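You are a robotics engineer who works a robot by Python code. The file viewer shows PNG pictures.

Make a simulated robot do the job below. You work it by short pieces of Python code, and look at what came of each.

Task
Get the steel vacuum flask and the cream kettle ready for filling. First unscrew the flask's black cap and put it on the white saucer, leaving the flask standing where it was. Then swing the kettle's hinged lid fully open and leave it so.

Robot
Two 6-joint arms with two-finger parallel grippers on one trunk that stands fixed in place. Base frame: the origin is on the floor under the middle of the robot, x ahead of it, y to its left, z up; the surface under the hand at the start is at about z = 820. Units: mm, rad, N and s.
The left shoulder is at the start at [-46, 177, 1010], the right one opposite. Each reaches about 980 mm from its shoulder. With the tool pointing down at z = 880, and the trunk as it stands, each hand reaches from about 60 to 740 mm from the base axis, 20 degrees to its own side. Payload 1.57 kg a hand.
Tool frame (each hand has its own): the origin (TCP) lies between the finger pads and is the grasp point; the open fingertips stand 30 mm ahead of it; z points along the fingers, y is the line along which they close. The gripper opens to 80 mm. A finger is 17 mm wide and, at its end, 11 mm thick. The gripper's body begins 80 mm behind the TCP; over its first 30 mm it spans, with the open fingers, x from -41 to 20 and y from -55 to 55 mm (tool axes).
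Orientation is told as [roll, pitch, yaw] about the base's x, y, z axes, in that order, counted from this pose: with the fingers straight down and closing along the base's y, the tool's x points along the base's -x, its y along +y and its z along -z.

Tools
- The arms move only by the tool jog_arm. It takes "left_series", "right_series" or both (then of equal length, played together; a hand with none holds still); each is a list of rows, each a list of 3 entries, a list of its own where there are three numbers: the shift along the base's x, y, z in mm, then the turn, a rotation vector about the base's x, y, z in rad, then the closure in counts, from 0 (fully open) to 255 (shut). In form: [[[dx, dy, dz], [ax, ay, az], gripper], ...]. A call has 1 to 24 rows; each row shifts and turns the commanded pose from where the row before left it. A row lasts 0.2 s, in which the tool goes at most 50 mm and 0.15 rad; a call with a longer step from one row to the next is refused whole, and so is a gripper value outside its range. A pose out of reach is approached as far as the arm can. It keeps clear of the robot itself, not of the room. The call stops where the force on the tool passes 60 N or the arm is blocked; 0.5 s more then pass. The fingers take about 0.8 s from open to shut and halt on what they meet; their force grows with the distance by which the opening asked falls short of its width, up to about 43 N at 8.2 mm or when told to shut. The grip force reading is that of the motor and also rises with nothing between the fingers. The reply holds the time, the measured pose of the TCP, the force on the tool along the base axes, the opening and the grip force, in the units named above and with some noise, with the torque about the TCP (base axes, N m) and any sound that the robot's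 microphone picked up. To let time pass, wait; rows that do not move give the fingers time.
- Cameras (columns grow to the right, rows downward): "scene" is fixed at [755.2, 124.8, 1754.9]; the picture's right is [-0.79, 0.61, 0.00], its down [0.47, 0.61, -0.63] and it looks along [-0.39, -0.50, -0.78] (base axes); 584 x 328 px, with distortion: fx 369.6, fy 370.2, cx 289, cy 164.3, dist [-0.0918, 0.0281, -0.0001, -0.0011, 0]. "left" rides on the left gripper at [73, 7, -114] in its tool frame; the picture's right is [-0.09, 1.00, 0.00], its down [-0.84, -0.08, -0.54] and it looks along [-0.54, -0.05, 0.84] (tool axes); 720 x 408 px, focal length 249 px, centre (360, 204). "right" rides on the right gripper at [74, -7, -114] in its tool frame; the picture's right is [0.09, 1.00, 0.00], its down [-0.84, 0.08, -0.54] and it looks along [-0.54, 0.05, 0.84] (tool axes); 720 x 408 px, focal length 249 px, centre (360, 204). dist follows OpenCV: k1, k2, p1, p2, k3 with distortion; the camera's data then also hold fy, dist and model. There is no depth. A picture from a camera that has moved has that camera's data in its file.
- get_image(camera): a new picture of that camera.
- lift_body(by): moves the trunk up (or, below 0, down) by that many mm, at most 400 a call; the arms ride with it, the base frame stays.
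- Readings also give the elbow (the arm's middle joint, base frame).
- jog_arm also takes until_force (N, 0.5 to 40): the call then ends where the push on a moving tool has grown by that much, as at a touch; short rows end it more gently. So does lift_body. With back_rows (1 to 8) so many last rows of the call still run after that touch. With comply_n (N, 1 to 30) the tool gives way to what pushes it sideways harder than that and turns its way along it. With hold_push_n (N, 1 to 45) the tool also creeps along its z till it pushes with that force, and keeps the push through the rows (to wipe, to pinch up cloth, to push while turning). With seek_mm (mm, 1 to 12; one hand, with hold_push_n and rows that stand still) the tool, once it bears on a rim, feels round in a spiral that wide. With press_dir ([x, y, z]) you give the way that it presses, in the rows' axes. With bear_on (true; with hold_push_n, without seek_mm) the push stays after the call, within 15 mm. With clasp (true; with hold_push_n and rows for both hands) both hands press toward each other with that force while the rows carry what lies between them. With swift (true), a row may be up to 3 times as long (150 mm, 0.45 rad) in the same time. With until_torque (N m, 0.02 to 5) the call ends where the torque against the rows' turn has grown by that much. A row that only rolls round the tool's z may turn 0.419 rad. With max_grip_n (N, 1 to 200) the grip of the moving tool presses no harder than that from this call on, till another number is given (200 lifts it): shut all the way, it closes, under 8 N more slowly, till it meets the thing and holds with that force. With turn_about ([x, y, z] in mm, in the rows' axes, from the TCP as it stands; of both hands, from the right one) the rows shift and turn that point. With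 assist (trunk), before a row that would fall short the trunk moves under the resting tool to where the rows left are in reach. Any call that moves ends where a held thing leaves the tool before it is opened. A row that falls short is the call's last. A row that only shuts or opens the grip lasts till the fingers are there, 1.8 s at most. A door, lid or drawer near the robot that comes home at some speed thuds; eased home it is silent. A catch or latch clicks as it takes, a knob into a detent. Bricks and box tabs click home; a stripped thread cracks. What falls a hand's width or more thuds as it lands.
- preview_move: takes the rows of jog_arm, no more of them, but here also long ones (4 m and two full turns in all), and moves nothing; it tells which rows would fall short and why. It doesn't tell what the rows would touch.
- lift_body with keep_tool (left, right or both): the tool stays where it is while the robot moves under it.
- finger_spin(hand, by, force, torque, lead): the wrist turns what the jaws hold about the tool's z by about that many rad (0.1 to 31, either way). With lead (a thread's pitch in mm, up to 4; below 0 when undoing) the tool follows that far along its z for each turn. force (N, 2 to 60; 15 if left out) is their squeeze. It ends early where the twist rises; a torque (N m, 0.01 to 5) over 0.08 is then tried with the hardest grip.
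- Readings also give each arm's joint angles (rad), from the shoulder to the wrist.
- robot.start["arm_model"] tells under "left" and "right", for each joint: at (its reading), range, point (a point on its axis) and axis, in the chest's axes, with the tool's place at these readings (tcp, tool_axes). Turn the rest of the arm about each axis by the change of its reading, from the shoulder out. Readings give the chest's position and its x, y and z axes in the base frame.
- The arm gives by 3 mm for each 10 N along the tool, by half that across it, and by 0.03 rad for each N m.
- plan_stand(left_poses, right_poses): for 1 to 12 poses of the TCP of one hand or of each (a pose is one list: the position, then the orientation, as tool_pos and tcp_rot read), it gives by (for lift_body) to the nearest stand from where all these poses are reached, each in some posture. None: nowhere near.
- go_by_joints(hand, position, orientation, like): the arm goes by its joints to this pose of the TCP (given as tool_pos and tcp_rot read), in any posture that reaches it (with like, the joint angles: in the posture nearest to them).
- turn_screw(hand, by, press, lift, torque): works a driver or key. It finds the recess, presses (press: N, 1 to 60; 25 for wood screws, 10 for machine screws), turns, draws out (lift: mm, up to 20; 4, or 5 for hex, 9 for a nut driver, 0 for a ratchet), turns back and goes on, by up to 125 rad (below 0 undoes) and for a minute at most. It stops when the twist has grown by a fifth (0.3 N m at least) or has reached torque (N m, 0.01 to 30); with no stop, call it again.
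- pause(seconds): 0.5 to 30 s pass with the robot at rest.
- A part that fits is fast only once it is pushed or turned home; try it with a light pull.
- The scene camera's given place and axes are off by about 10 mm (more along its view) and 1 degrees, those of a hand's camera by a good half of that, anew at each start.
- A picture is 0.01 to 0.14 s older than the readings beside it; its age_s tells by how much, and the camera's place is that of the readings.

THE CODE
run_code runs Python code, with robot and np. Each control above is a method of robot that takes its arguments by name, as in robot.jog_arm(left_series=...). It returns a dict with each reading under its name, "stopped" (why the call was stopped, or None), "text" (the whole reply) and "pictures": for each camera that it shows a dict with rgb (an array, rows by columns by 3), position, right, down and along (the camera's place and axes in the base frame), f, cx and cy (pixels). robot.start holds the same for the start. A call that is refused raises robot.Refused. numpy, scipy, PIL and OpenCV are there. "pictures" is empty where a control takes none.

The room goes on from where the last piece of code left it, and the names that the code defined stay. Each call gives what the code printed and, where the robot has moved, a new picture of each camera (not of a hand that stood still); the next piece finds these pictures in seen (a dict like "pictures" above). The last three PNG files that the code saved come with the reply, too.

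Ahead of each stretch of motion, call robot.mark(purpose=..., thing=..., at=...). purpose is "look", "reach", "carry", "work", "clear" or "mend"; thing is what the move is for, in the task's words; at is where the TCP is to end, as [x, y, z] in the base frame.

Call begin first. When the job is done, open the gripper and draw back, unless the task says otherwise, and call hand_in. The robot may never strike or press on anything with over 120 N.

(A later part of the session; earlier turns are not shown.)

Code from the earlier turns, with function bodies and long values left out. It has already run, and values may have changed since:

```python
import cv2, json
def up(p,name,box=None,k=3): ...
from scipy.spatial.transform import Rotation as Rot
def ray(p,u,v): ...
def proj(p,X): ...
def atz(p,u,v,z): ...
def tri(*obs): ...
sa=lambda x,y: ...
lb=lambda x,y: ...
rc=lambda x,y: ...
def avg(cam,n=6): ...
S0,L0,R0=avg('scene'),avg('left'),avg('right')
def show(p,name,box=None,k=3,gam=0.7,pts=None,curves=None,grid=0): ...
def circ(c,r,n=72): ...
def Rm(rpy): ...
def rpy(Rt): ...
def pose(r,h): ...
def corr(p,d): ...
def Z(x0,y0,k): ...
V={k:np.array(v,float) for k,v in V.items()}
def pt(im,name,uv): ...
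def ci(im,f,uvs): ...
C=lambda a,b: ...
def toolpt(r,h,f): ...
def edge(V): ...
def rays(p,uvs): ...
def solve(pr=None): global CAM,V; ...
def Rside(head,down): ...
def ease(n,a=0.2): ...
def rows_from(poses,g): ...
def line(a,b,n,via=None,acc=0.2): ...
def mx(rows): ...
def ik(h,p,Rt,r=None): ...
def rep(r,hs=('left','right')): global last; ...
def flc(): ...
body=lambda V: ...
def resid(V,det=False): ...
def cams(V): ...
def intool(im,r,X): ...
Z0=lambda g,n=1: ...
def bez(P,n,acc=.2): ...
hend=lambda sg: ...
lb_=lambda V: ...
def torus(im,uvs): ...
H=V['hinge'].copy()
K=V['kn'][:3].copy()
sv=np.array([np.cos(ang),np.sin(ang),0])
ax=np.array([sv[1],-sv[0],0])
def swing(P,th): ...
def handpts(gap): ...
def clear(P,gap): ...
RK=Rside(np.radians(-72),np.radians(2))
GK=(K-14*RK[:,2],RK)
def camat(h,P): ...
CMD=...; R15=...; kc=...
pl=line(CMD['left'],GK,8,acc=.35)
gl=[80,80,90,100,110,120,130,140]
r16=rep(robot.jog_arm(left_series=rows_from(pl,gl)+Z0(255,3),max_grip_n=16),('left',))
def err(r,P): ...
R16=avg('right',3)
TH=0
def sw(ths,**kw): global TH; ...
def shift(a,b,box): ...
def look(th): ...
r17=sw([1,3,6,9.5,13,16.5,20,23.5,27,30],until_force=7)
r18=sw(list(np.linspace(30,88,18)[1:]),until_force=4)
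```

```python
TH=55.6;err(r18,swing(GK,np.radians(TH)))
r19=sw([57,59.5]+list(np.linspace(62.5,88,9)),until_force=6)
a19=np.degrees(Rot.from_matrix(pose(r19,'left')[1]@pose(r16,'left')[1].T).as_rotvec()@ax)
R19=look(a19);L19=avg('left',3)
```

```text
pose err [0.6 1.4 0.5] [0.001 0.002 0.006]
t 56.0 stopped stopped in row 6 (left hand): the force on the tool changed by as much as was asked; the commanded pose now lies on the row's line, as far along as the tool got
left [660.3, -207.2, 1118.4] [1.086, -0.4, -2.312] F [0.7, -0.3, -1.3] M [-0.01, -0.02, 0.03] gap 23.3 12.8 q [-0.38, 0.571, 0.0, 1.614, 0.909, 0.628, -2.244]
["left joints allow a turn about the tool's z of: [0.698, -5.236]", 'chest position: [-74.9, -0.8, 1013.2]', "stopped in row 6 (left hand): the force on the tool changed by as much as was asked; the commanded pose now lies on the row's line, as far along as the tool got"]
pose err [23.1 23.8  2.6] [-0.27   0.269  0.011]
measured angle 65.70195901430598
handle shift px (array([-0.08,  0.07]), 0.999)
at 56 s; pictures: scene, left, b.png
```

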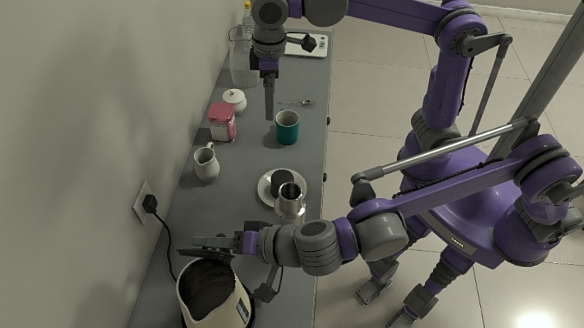

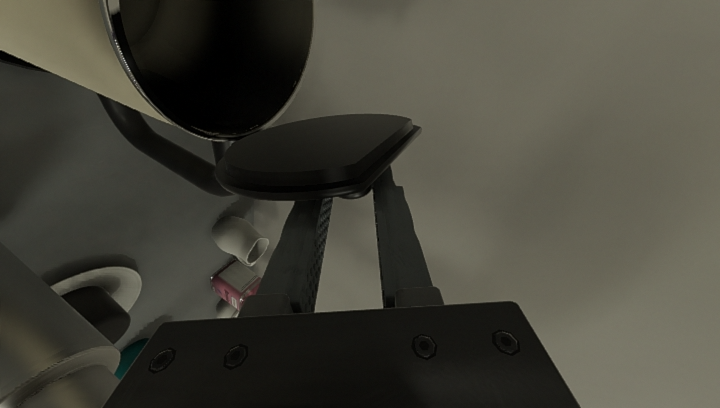

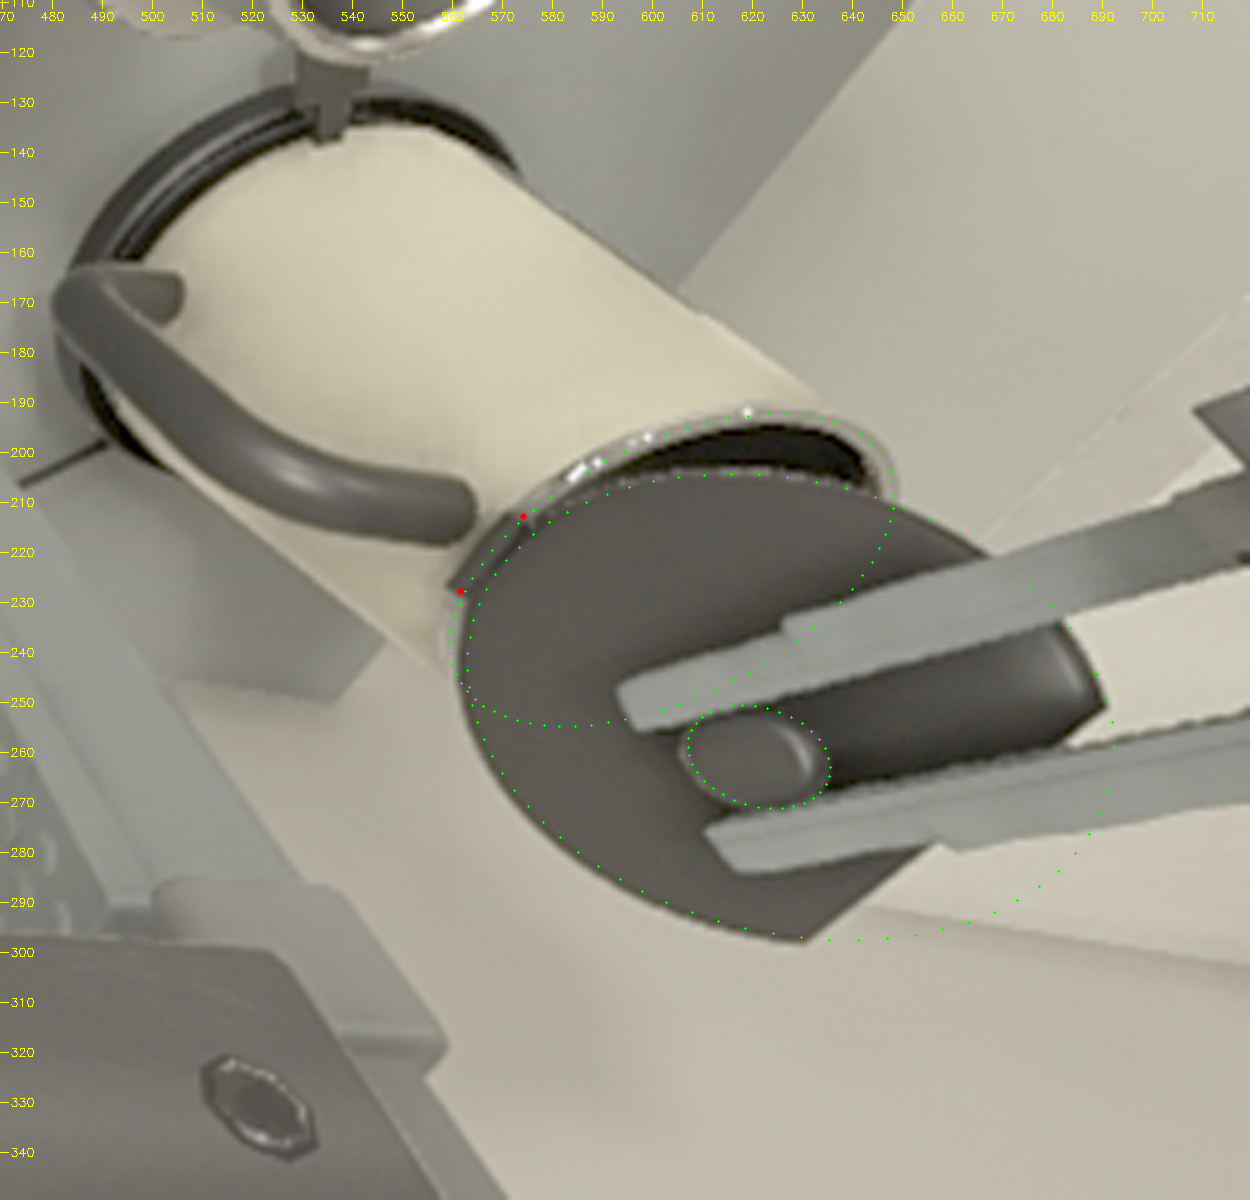

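```python
TH=66;err(r19,swing(GK,np.radians(TH)))
def ang_(r):return np.degrees(Rot.from_matrix(pose(r,'left')[1]@pose(r16,'left')[1].T).as_rotvec()@ax)
def hm(r):
    F=np.array(r['left_ft_force']);M=np.array(r['left_moment']);t=np.array(r['left_tool_pos'])
    rad=t-H;rad-=ax*(rad@ax);rad/=np.linalg.norm(rad)
    print('radial %.1f tang %.1f axial %.1f hinge torque %.3f'%(F@rad,F@np.cross(ax,rad),F@ax,(M+np.cross((t-H)/1000,F))@ax))
for r in(r16,r17,r18,r19):hm(r)
r20=sw([67,68.5,70,71.5,73],until_force=12);hm(r20)
R20=look(ang_(r20))
```

```text
pose err [0.6 1.4 1. ] [ 0.003 -0.001  0.011]
radial -0.9 tang -0.7 axial 0.7 hinge torque -0.057
radial -1.8 tang -0.1 axial -1.1 hinge torque -0.019
radial 0.4 tang -1.1 axial 0.6 hinge torque -0.103
radial -1.2 tang -0.5 axial 0.7 hinge torque -0.034
t 57.5 stopped None
left [651.9, -214.5, 1119.0] [1.091, -0.277, -2.312] F [-0.6, -0.6, -0.4] M [-0.04, 0.08, -0.03] gap 23.3 13.5 q [-0.414, 0.543, 0.0, 1.627, 0.806, 0.562, -2.253]
["left joints allow a turn about the tool's z of: [0.698, -5.236]", 'chest position: [-74.9, -0.7, 1013.2]']
pose err [-0.6  1.2  0.8] [ 0.003 -0.002  0.013]
measured angle 72.75470474997924
radial -0.4 tang 0.8 axial 0.0 hinge torque -0.014
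handle shift px (array([-0.01,  0.24]), 0.998)
at 58 s; pictures: scene, left, b.png
```

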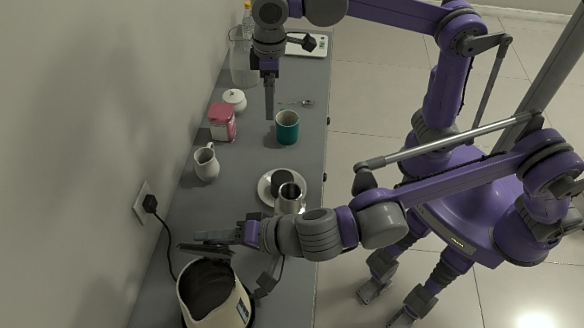

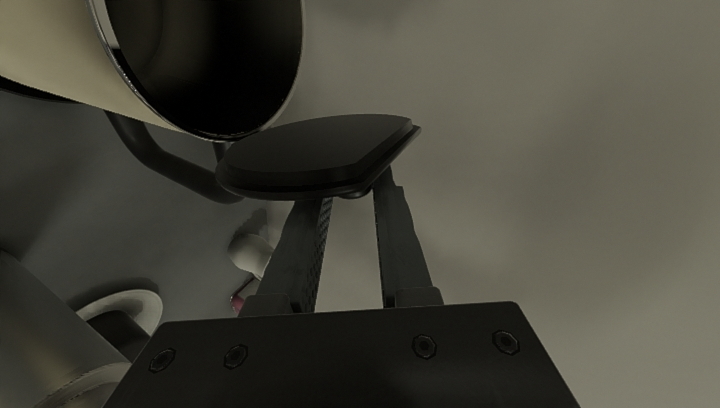

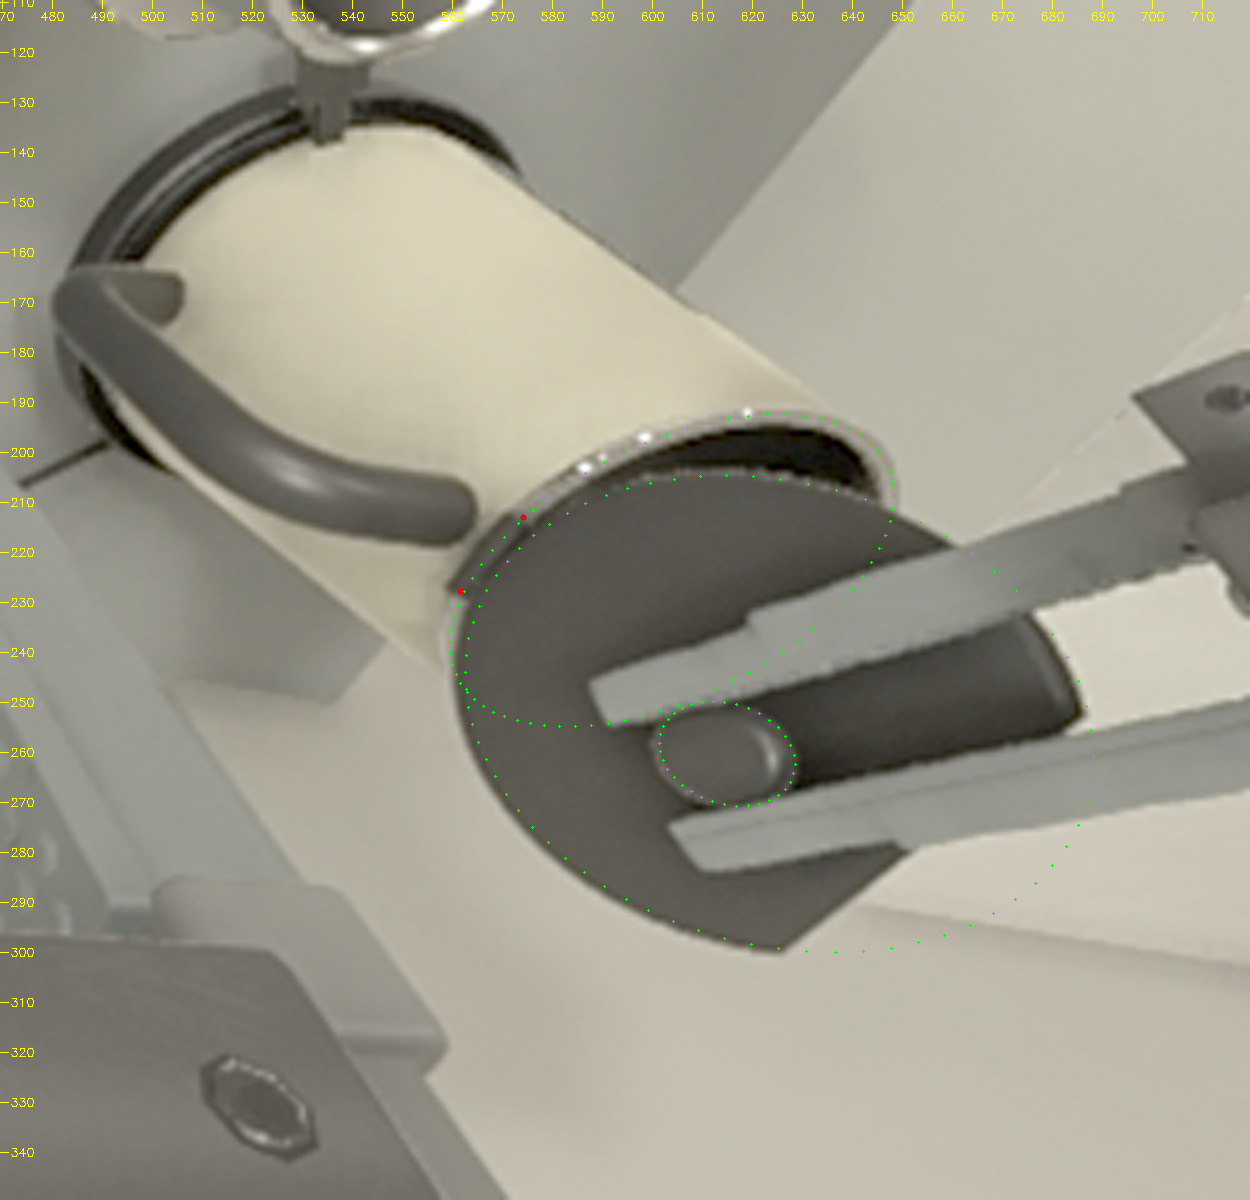

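```python
def tq(r):
    F=np.array(r['left_ft_force']);M=np.array(r['left_moment']);t=np.array(r['left_tool_pos']);return (M+np.cross((t-H)/1000,F))@ax
LOG=[]
for tgt in (85,95,104):
    r=sw(list(np.linspace(TH,tgt,8)[1:]),until_force=10);hm(r)
    p=look(ang_(r));sh=shift(R15,p,(500,180,556,222))[0];LOG.append((r,p,avg('left',3)))
    if r['stopped'] or np.linalg.norm(sh)>0.9 or tq(r)<-0.25:break
```

```text
t 59.3 stopped None
left [640.6, -225.7, 1117.1] [1.1, -0.07, -2.314] F [0.6, 1.6, 0.9] M [-0.08, 0.1, 0.04] gap 23.3 13.0 q [-0.475, 0.501, 0.0, 1.653, 0.578, 0.457, -2.215]
["left joints allow a turn about the tool's z of: [0.698, -5.236]", 'chest position: [-74.9, -0.7, 1013.2]']
pose err [0.4 2.3 0.4] [-0.    -0.002  0.012]
measured angle 84.62564670700382
radial 0.6 tang -1.7 axial -0.7 hinge torque -0.268
handle shift px (array([-0.62, -0.16]), 0.997)
at 59 s; pictures: scene, left, b.png
```

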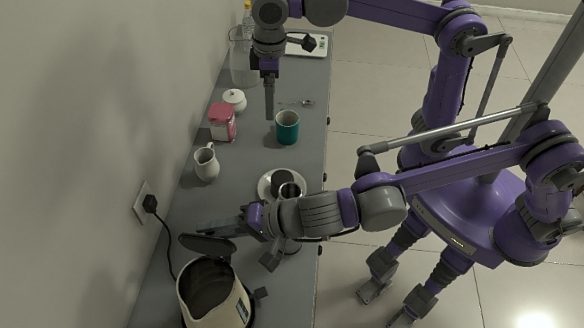

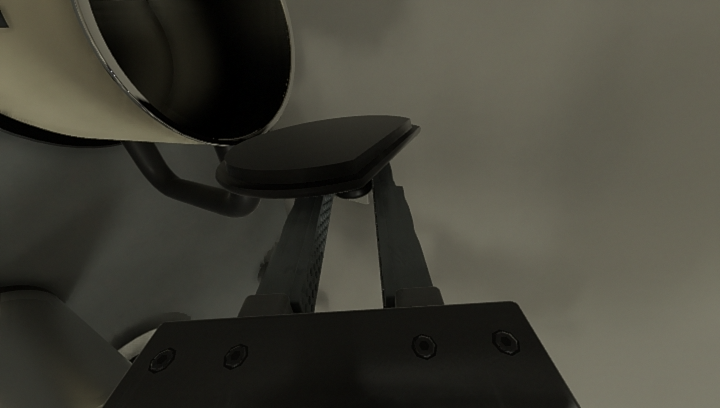

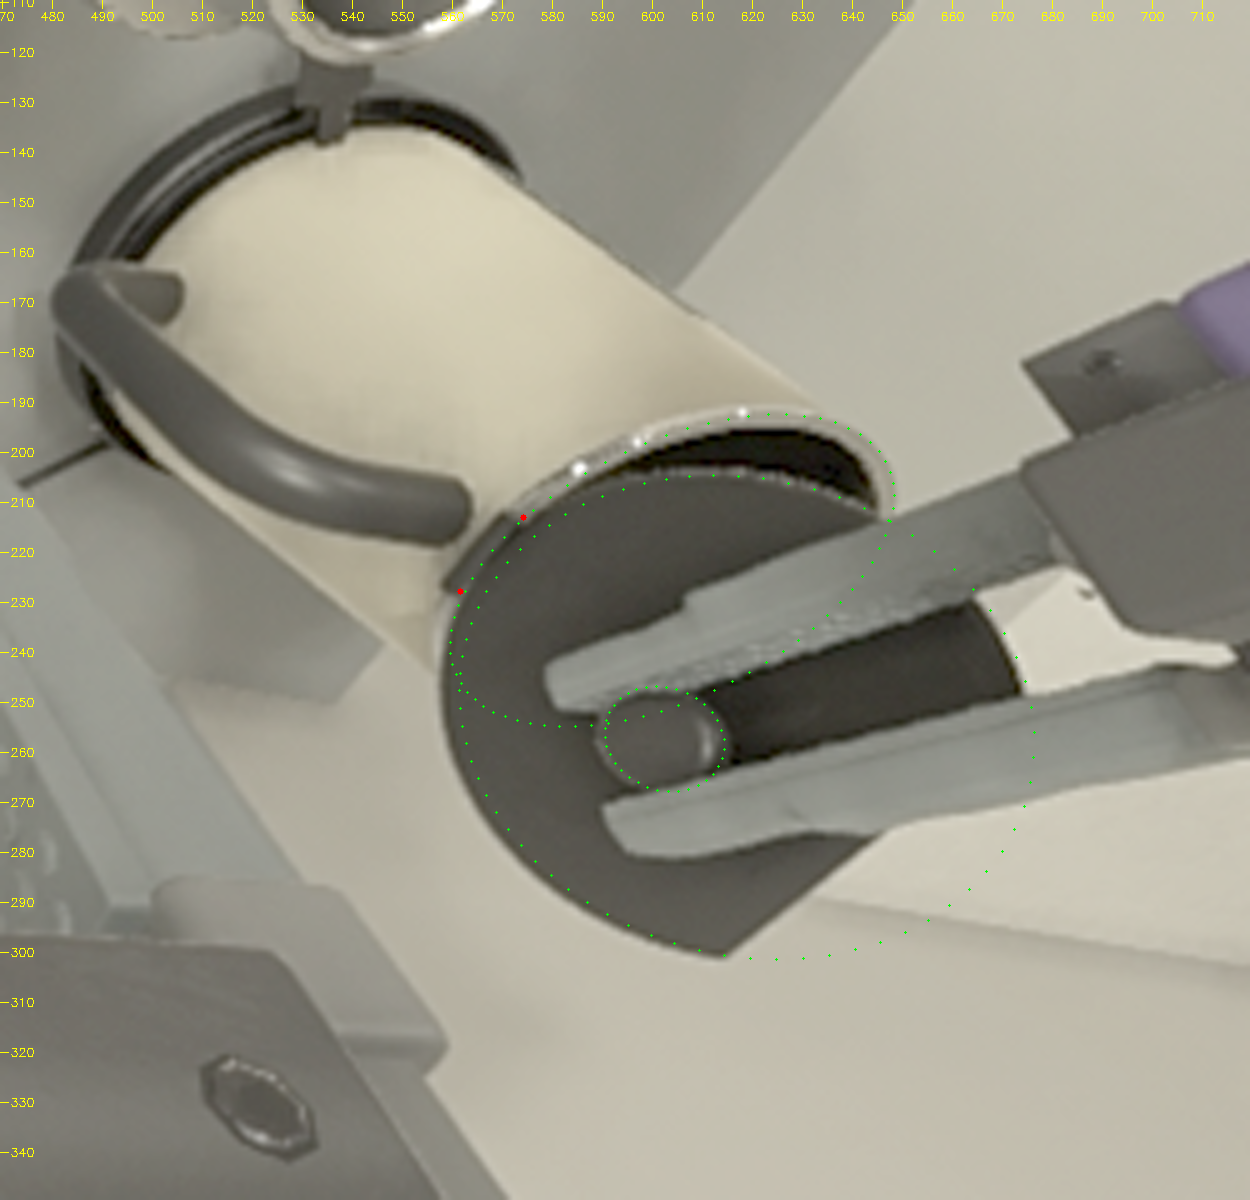

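```python
P=[swing(GK,np.radians(t)) for t in (85,86,87,87.5)]
r22=rep(robot.jog_arm(left_series=rows_from(P,255)+Z0(255,3),until_force=8),('left',));TH=87.5;hm(r22);print(ang_(r22))
R22=look(ang_(r22));L22=avg('left',3)
ims=[(255*(p['rgb'][80:240,190:440]/255.)**.5).astype(np.uint8) for p in (L19,LOG[0][2],L22)]
up(np.vstack(ims),'a.png',k=3)
```

```text
t 60.8 stopped None
left [637.8, -228.2, 1118.5] [1.104, -0.026, -2.312] F [0.9, 1.2, 3.1] M [0.04, 0.03, 0.02] gap 23.2 12.9 q [-0.487, 0.492, 0.0, 1.665, 0.527, 0.435, -2.208]
["left joints allow a turn about the tool's z of: [0.698, -5.236]", 'chest position: [-75.0, -0.5, 1013.2]']
radial 2.7 tang -2.1 axial -0.2 hinge torque -0.172
87.15392845512987
handle shift px (array([-1.26, -0.79]), 0.976)
at 61 s; pictures: scene, b.png, a.png
```

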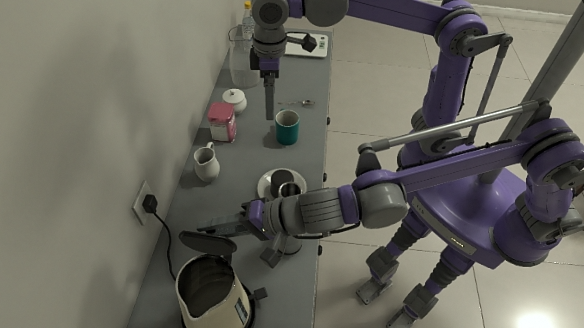

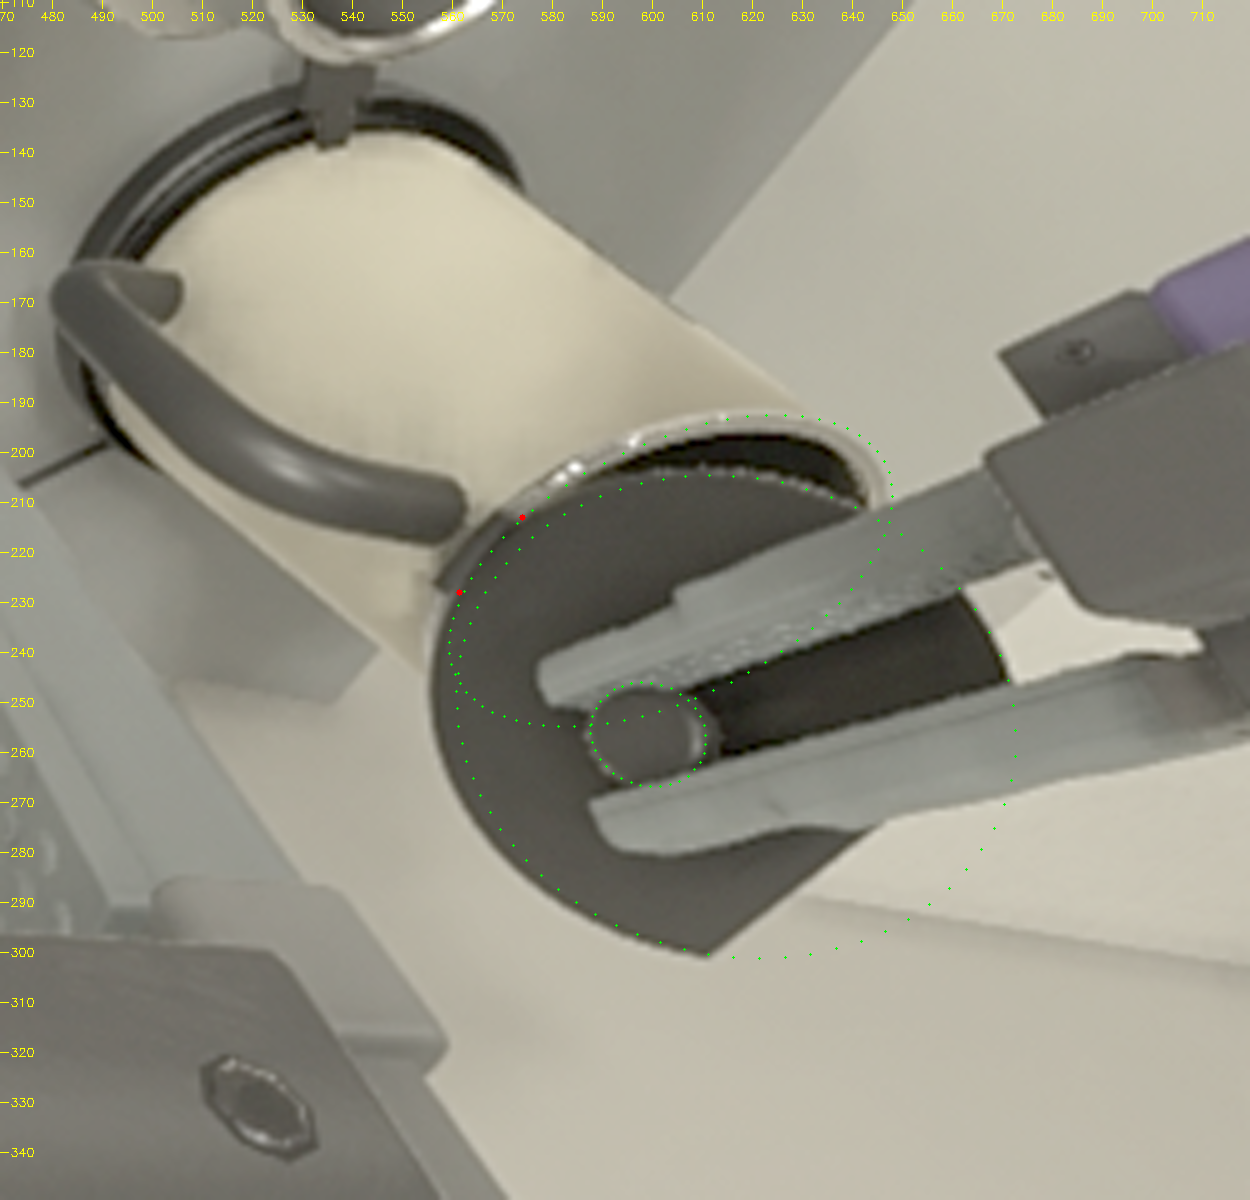

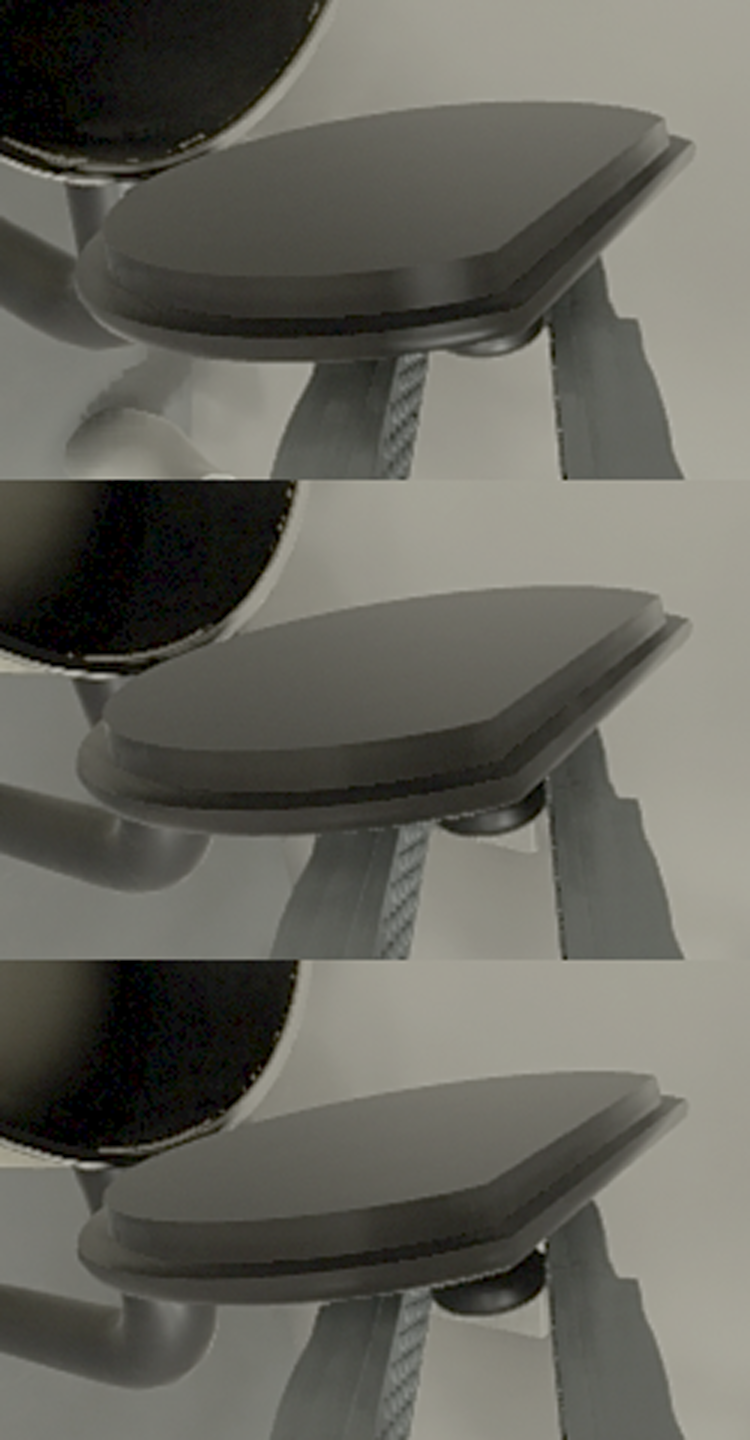

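```python
cR=corr(R15,V['right'])
piv=np.r_[V['lid'][:2],838]-sv*72
def tilt(X,a):return piv+(np.array(X)-piv)@Rot.from_rotvec(ax*a).as_matrix().T
hp=np.r_[V['lid'][:2],985]-sv*125
J=(proj(cR,tilt(hp,.01))-proj(cR,hp))[0]/.01;a=np.array([-1.26,-.79])@J/(J@J)
Kn=swing((K,RK),np.radians(81))[0];d=Kn-tilt(Kn,a)
print(J,np.degrees(a),d,(proj(cR,tilt(H,a))-proj(cR,H)))
d=d*min(1,5/np.linalg.norm(d))
r23=rep(robot.jog_arm(left_series=[[(d/3).tolist(),[0,0,0],255]]*3),('left',));hm(r23)
R23=look(81)
robot.mark(purpose='clear',thing="kettle's hinged lid",at=[520,-90,1220])
r24=rep(robot.jog_arm(left_series=Z0(120)),('left',))
R24=look(81)
```

```text
[-101.44   -34.555] 0.773877417404162 [2.612 2.608 0.017] [[-1.547 -0.258]]
t 61.8 stopped None
left [640.1, -226.9, 1118.6] [1.105, -0.028, -2.311] F [0.8, 0.3, 2.9] M [-0.08, 0.11, 0.07] gap 23.2 13.5 q [-0.483, 0.496, 0.0, 1.662, 0.538, 0.436, -2.213]
["left joints allow a turn about the tool's z of: [0.698, -5.236]", 'chest position: [-75.0, -0.6, 1013.2]']
radial 2.7 tang -1.3 axial 0.4 hinge torque -0.243
handle shift px (array([-0.09, -0.41]), 0.971)
t 63.5 stopped None
left [639.7, -226.7, 1118.8] [1.105, -0.029, -2.312] F [0.2, -0.7, -0.6] M [-0.02, -0.01, 0.01] gap 42.2 0.1 q [-0.483, 0.494, 0.0, 1.662, 0.536, 0.438, -2.21]
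["left joints allow a turn about the tool's z of: [0.698, -5.236]", 'chest position: [-74.8, -0.7, 1013.2]']
handle shift px (array([ 0.86, -0.19]), 0.969)
at 64 s; pictures: scene, left, b.png
```

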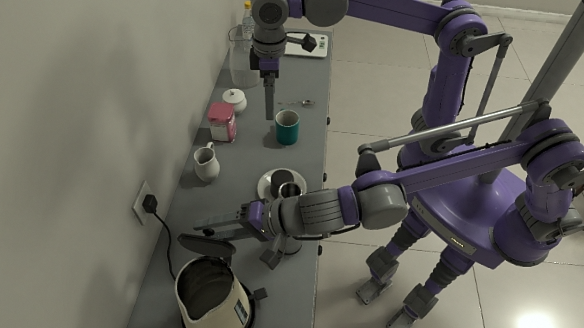

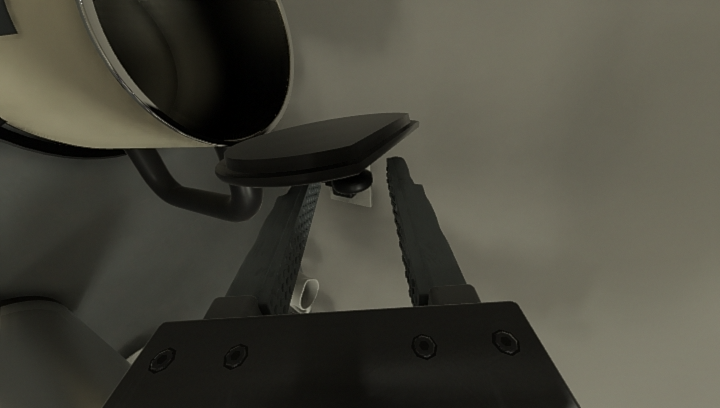

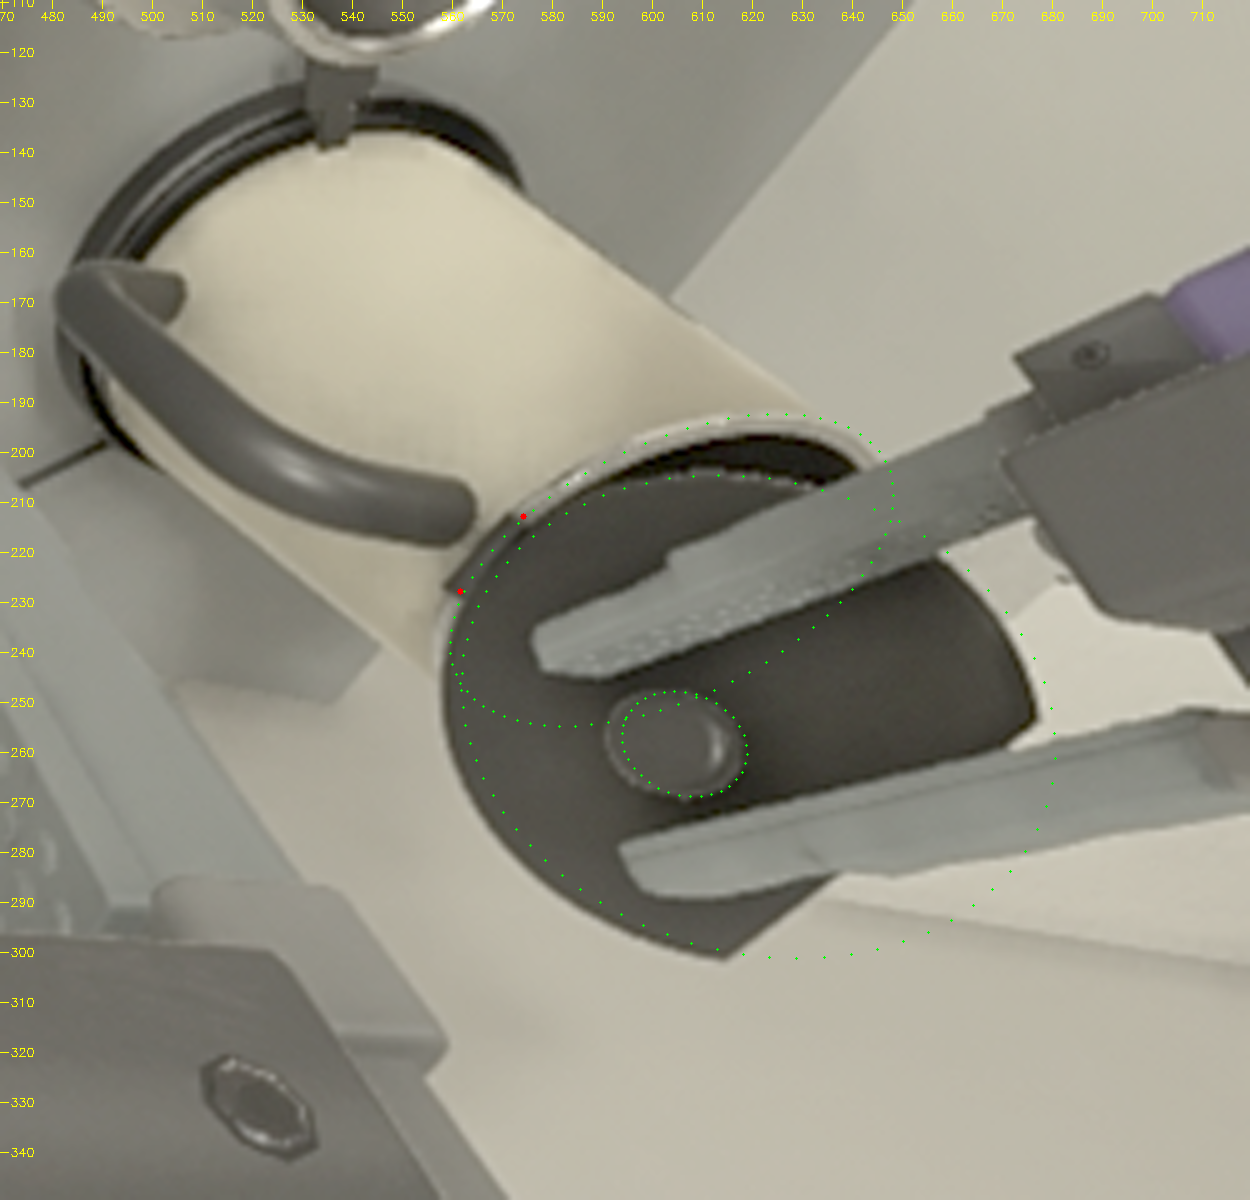

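```python
t,Rt=pose(r24,'left')
end=(t-150*Rt[:,2]-3*sv,Rt)
rows=rows_from(line((t,Rt),end,10,acc=.35),[120]*5+[80,40,0,0,0])
pv=robot.preview_move(left_series=rows)['text'];print(pv)
if 'every row is in reach' in pv:
    robot.mark(purpose='clear',thing="kettle's hinged lid",at=end[0].tolist())
    r25=rep(robot.jog_arm(left_series=rows))
    Ra=avg('right',3);robot.pause(seconds=2);Rb=avg('right',4);Sb=avg('scene',4)
    print('lid creep',shift(Ra,Rb,(575,240,690,310)),'since release',shift(R24,Rb,(590,290,630,306)))
    print('flask',shift(S0,Sb,(270,228,308,260)))
    up(np.hstack([(255*(p['rgb'][90:328,130:345]/255.)**.7).astype(np.uint8) for p in(S0,Sb)]),'a.png',k=4)
    up(np.vstack([(255*(p['rgb'][0:310,300:720]/255.)**.6).astype(np.uint8) for p in(R15,Rb)]),'b.png',k=2.5)
```

```text
every row is in reach
t 66.0 stopped None
left [540.1, -136.6, 1183.4] [1.104, -0.022, -2.319] F [0.7, 0.3, -1.0] M [0.0, -0.02, -0.01] gap 79.5 0.0 q [-0.414, 0.079, 0.0, 1.621, 0.654, 0.478, -2.354]
right [374.9, -399.5, 1200.5] [-0.002, -0.008, -0.673] F [-0.7, -0.2, -0.6] M [0.01, 0.0, -0.02] gap 80.1 0.1 q [0.546, 0.099, 0.0, 1.189, 0.063, 1.457, 0.124]
["left joints allow a turn about the tool's z of: [0.698, -5.236]", 'chest position: [-74.9, -0.7, 1013.2]']
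lid creep (array([ 0.04, -0.04]), 1.0) since release (array([-0.04,  0.08]), 0.999)
flask (array([-0.56,  0.64]), 0.896)
at 68 s; pictures: scene, left, a.png, b.png
```

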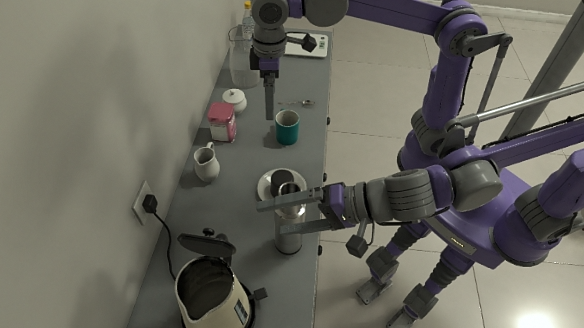

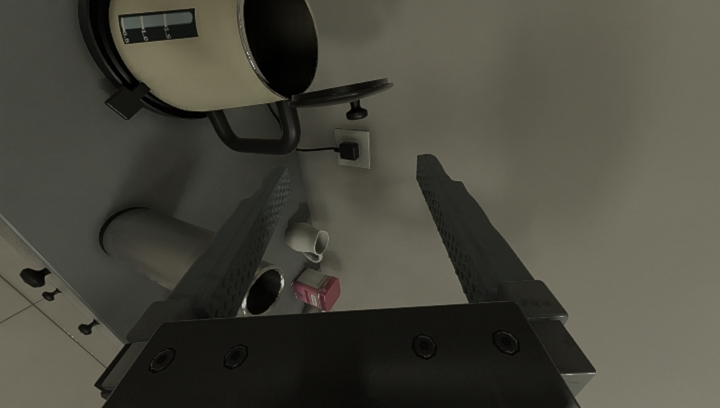

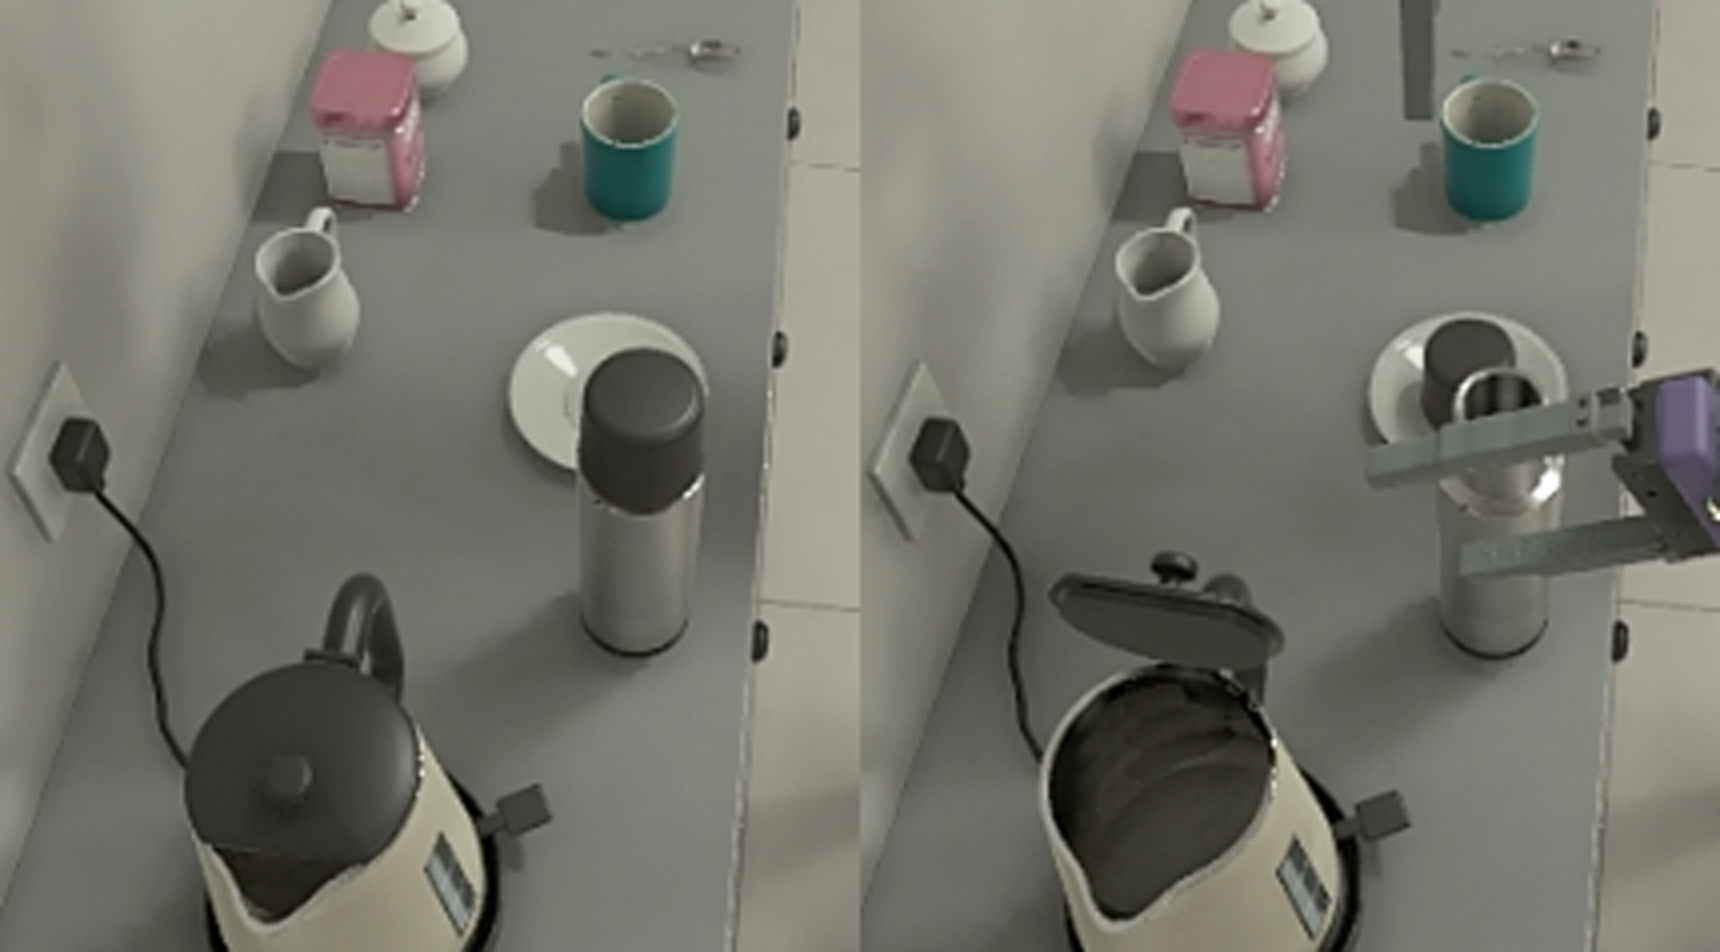

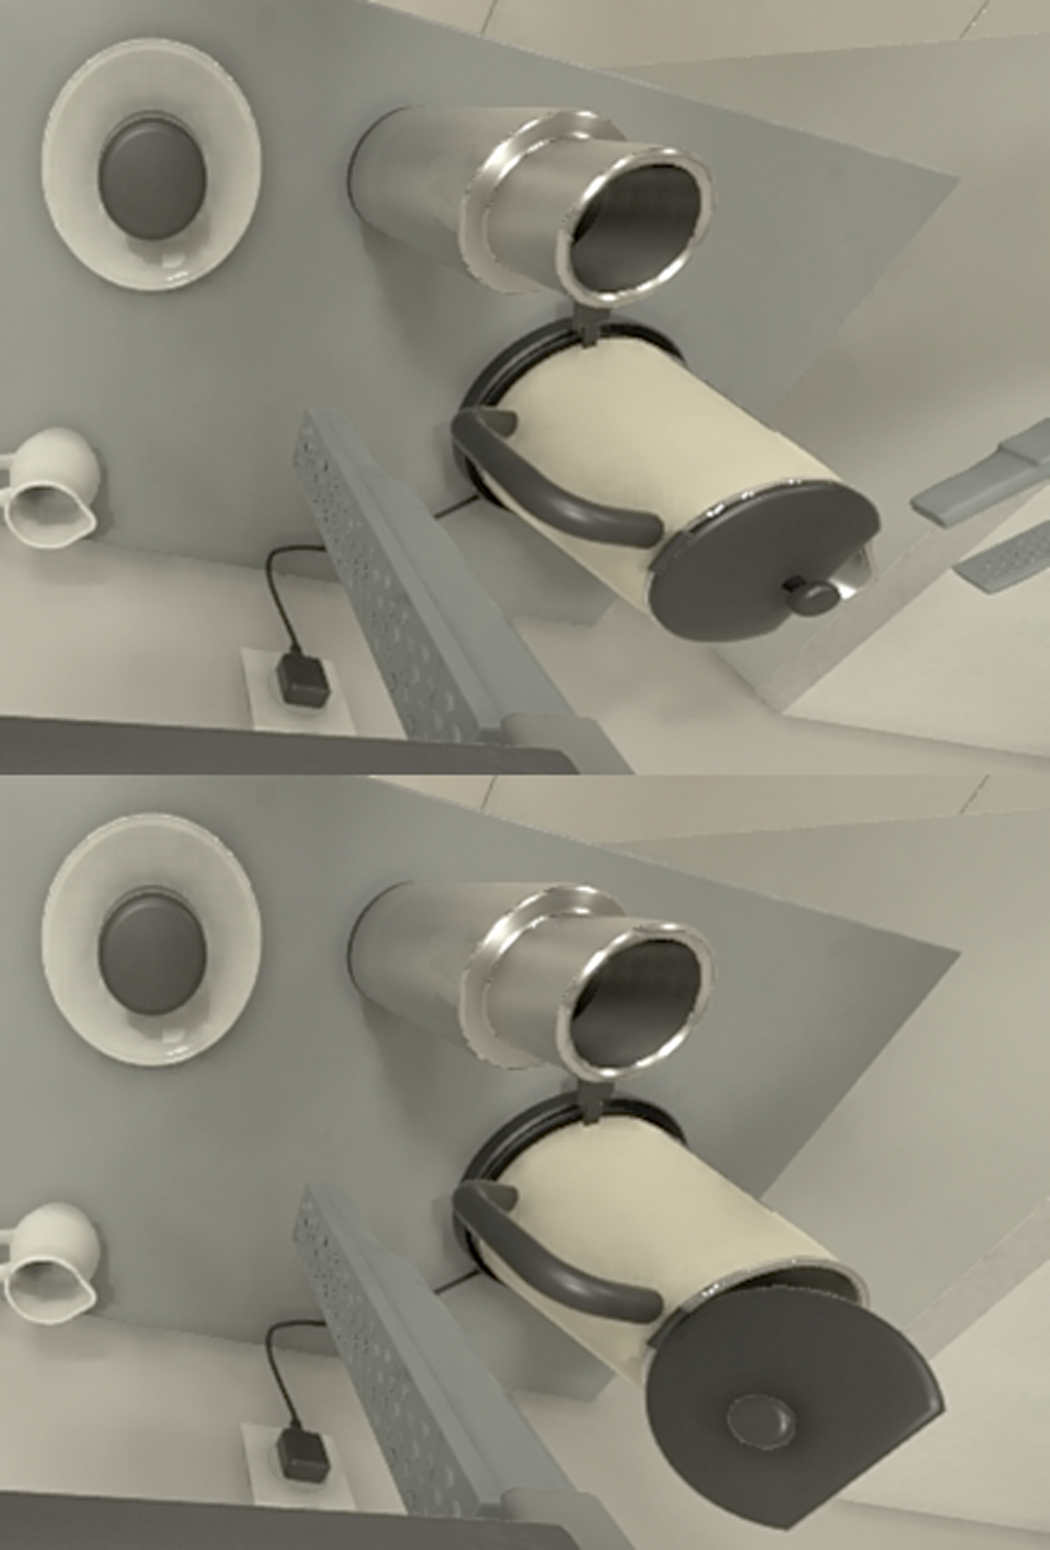

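Request:
hand_in()

```text
Handed in.
```

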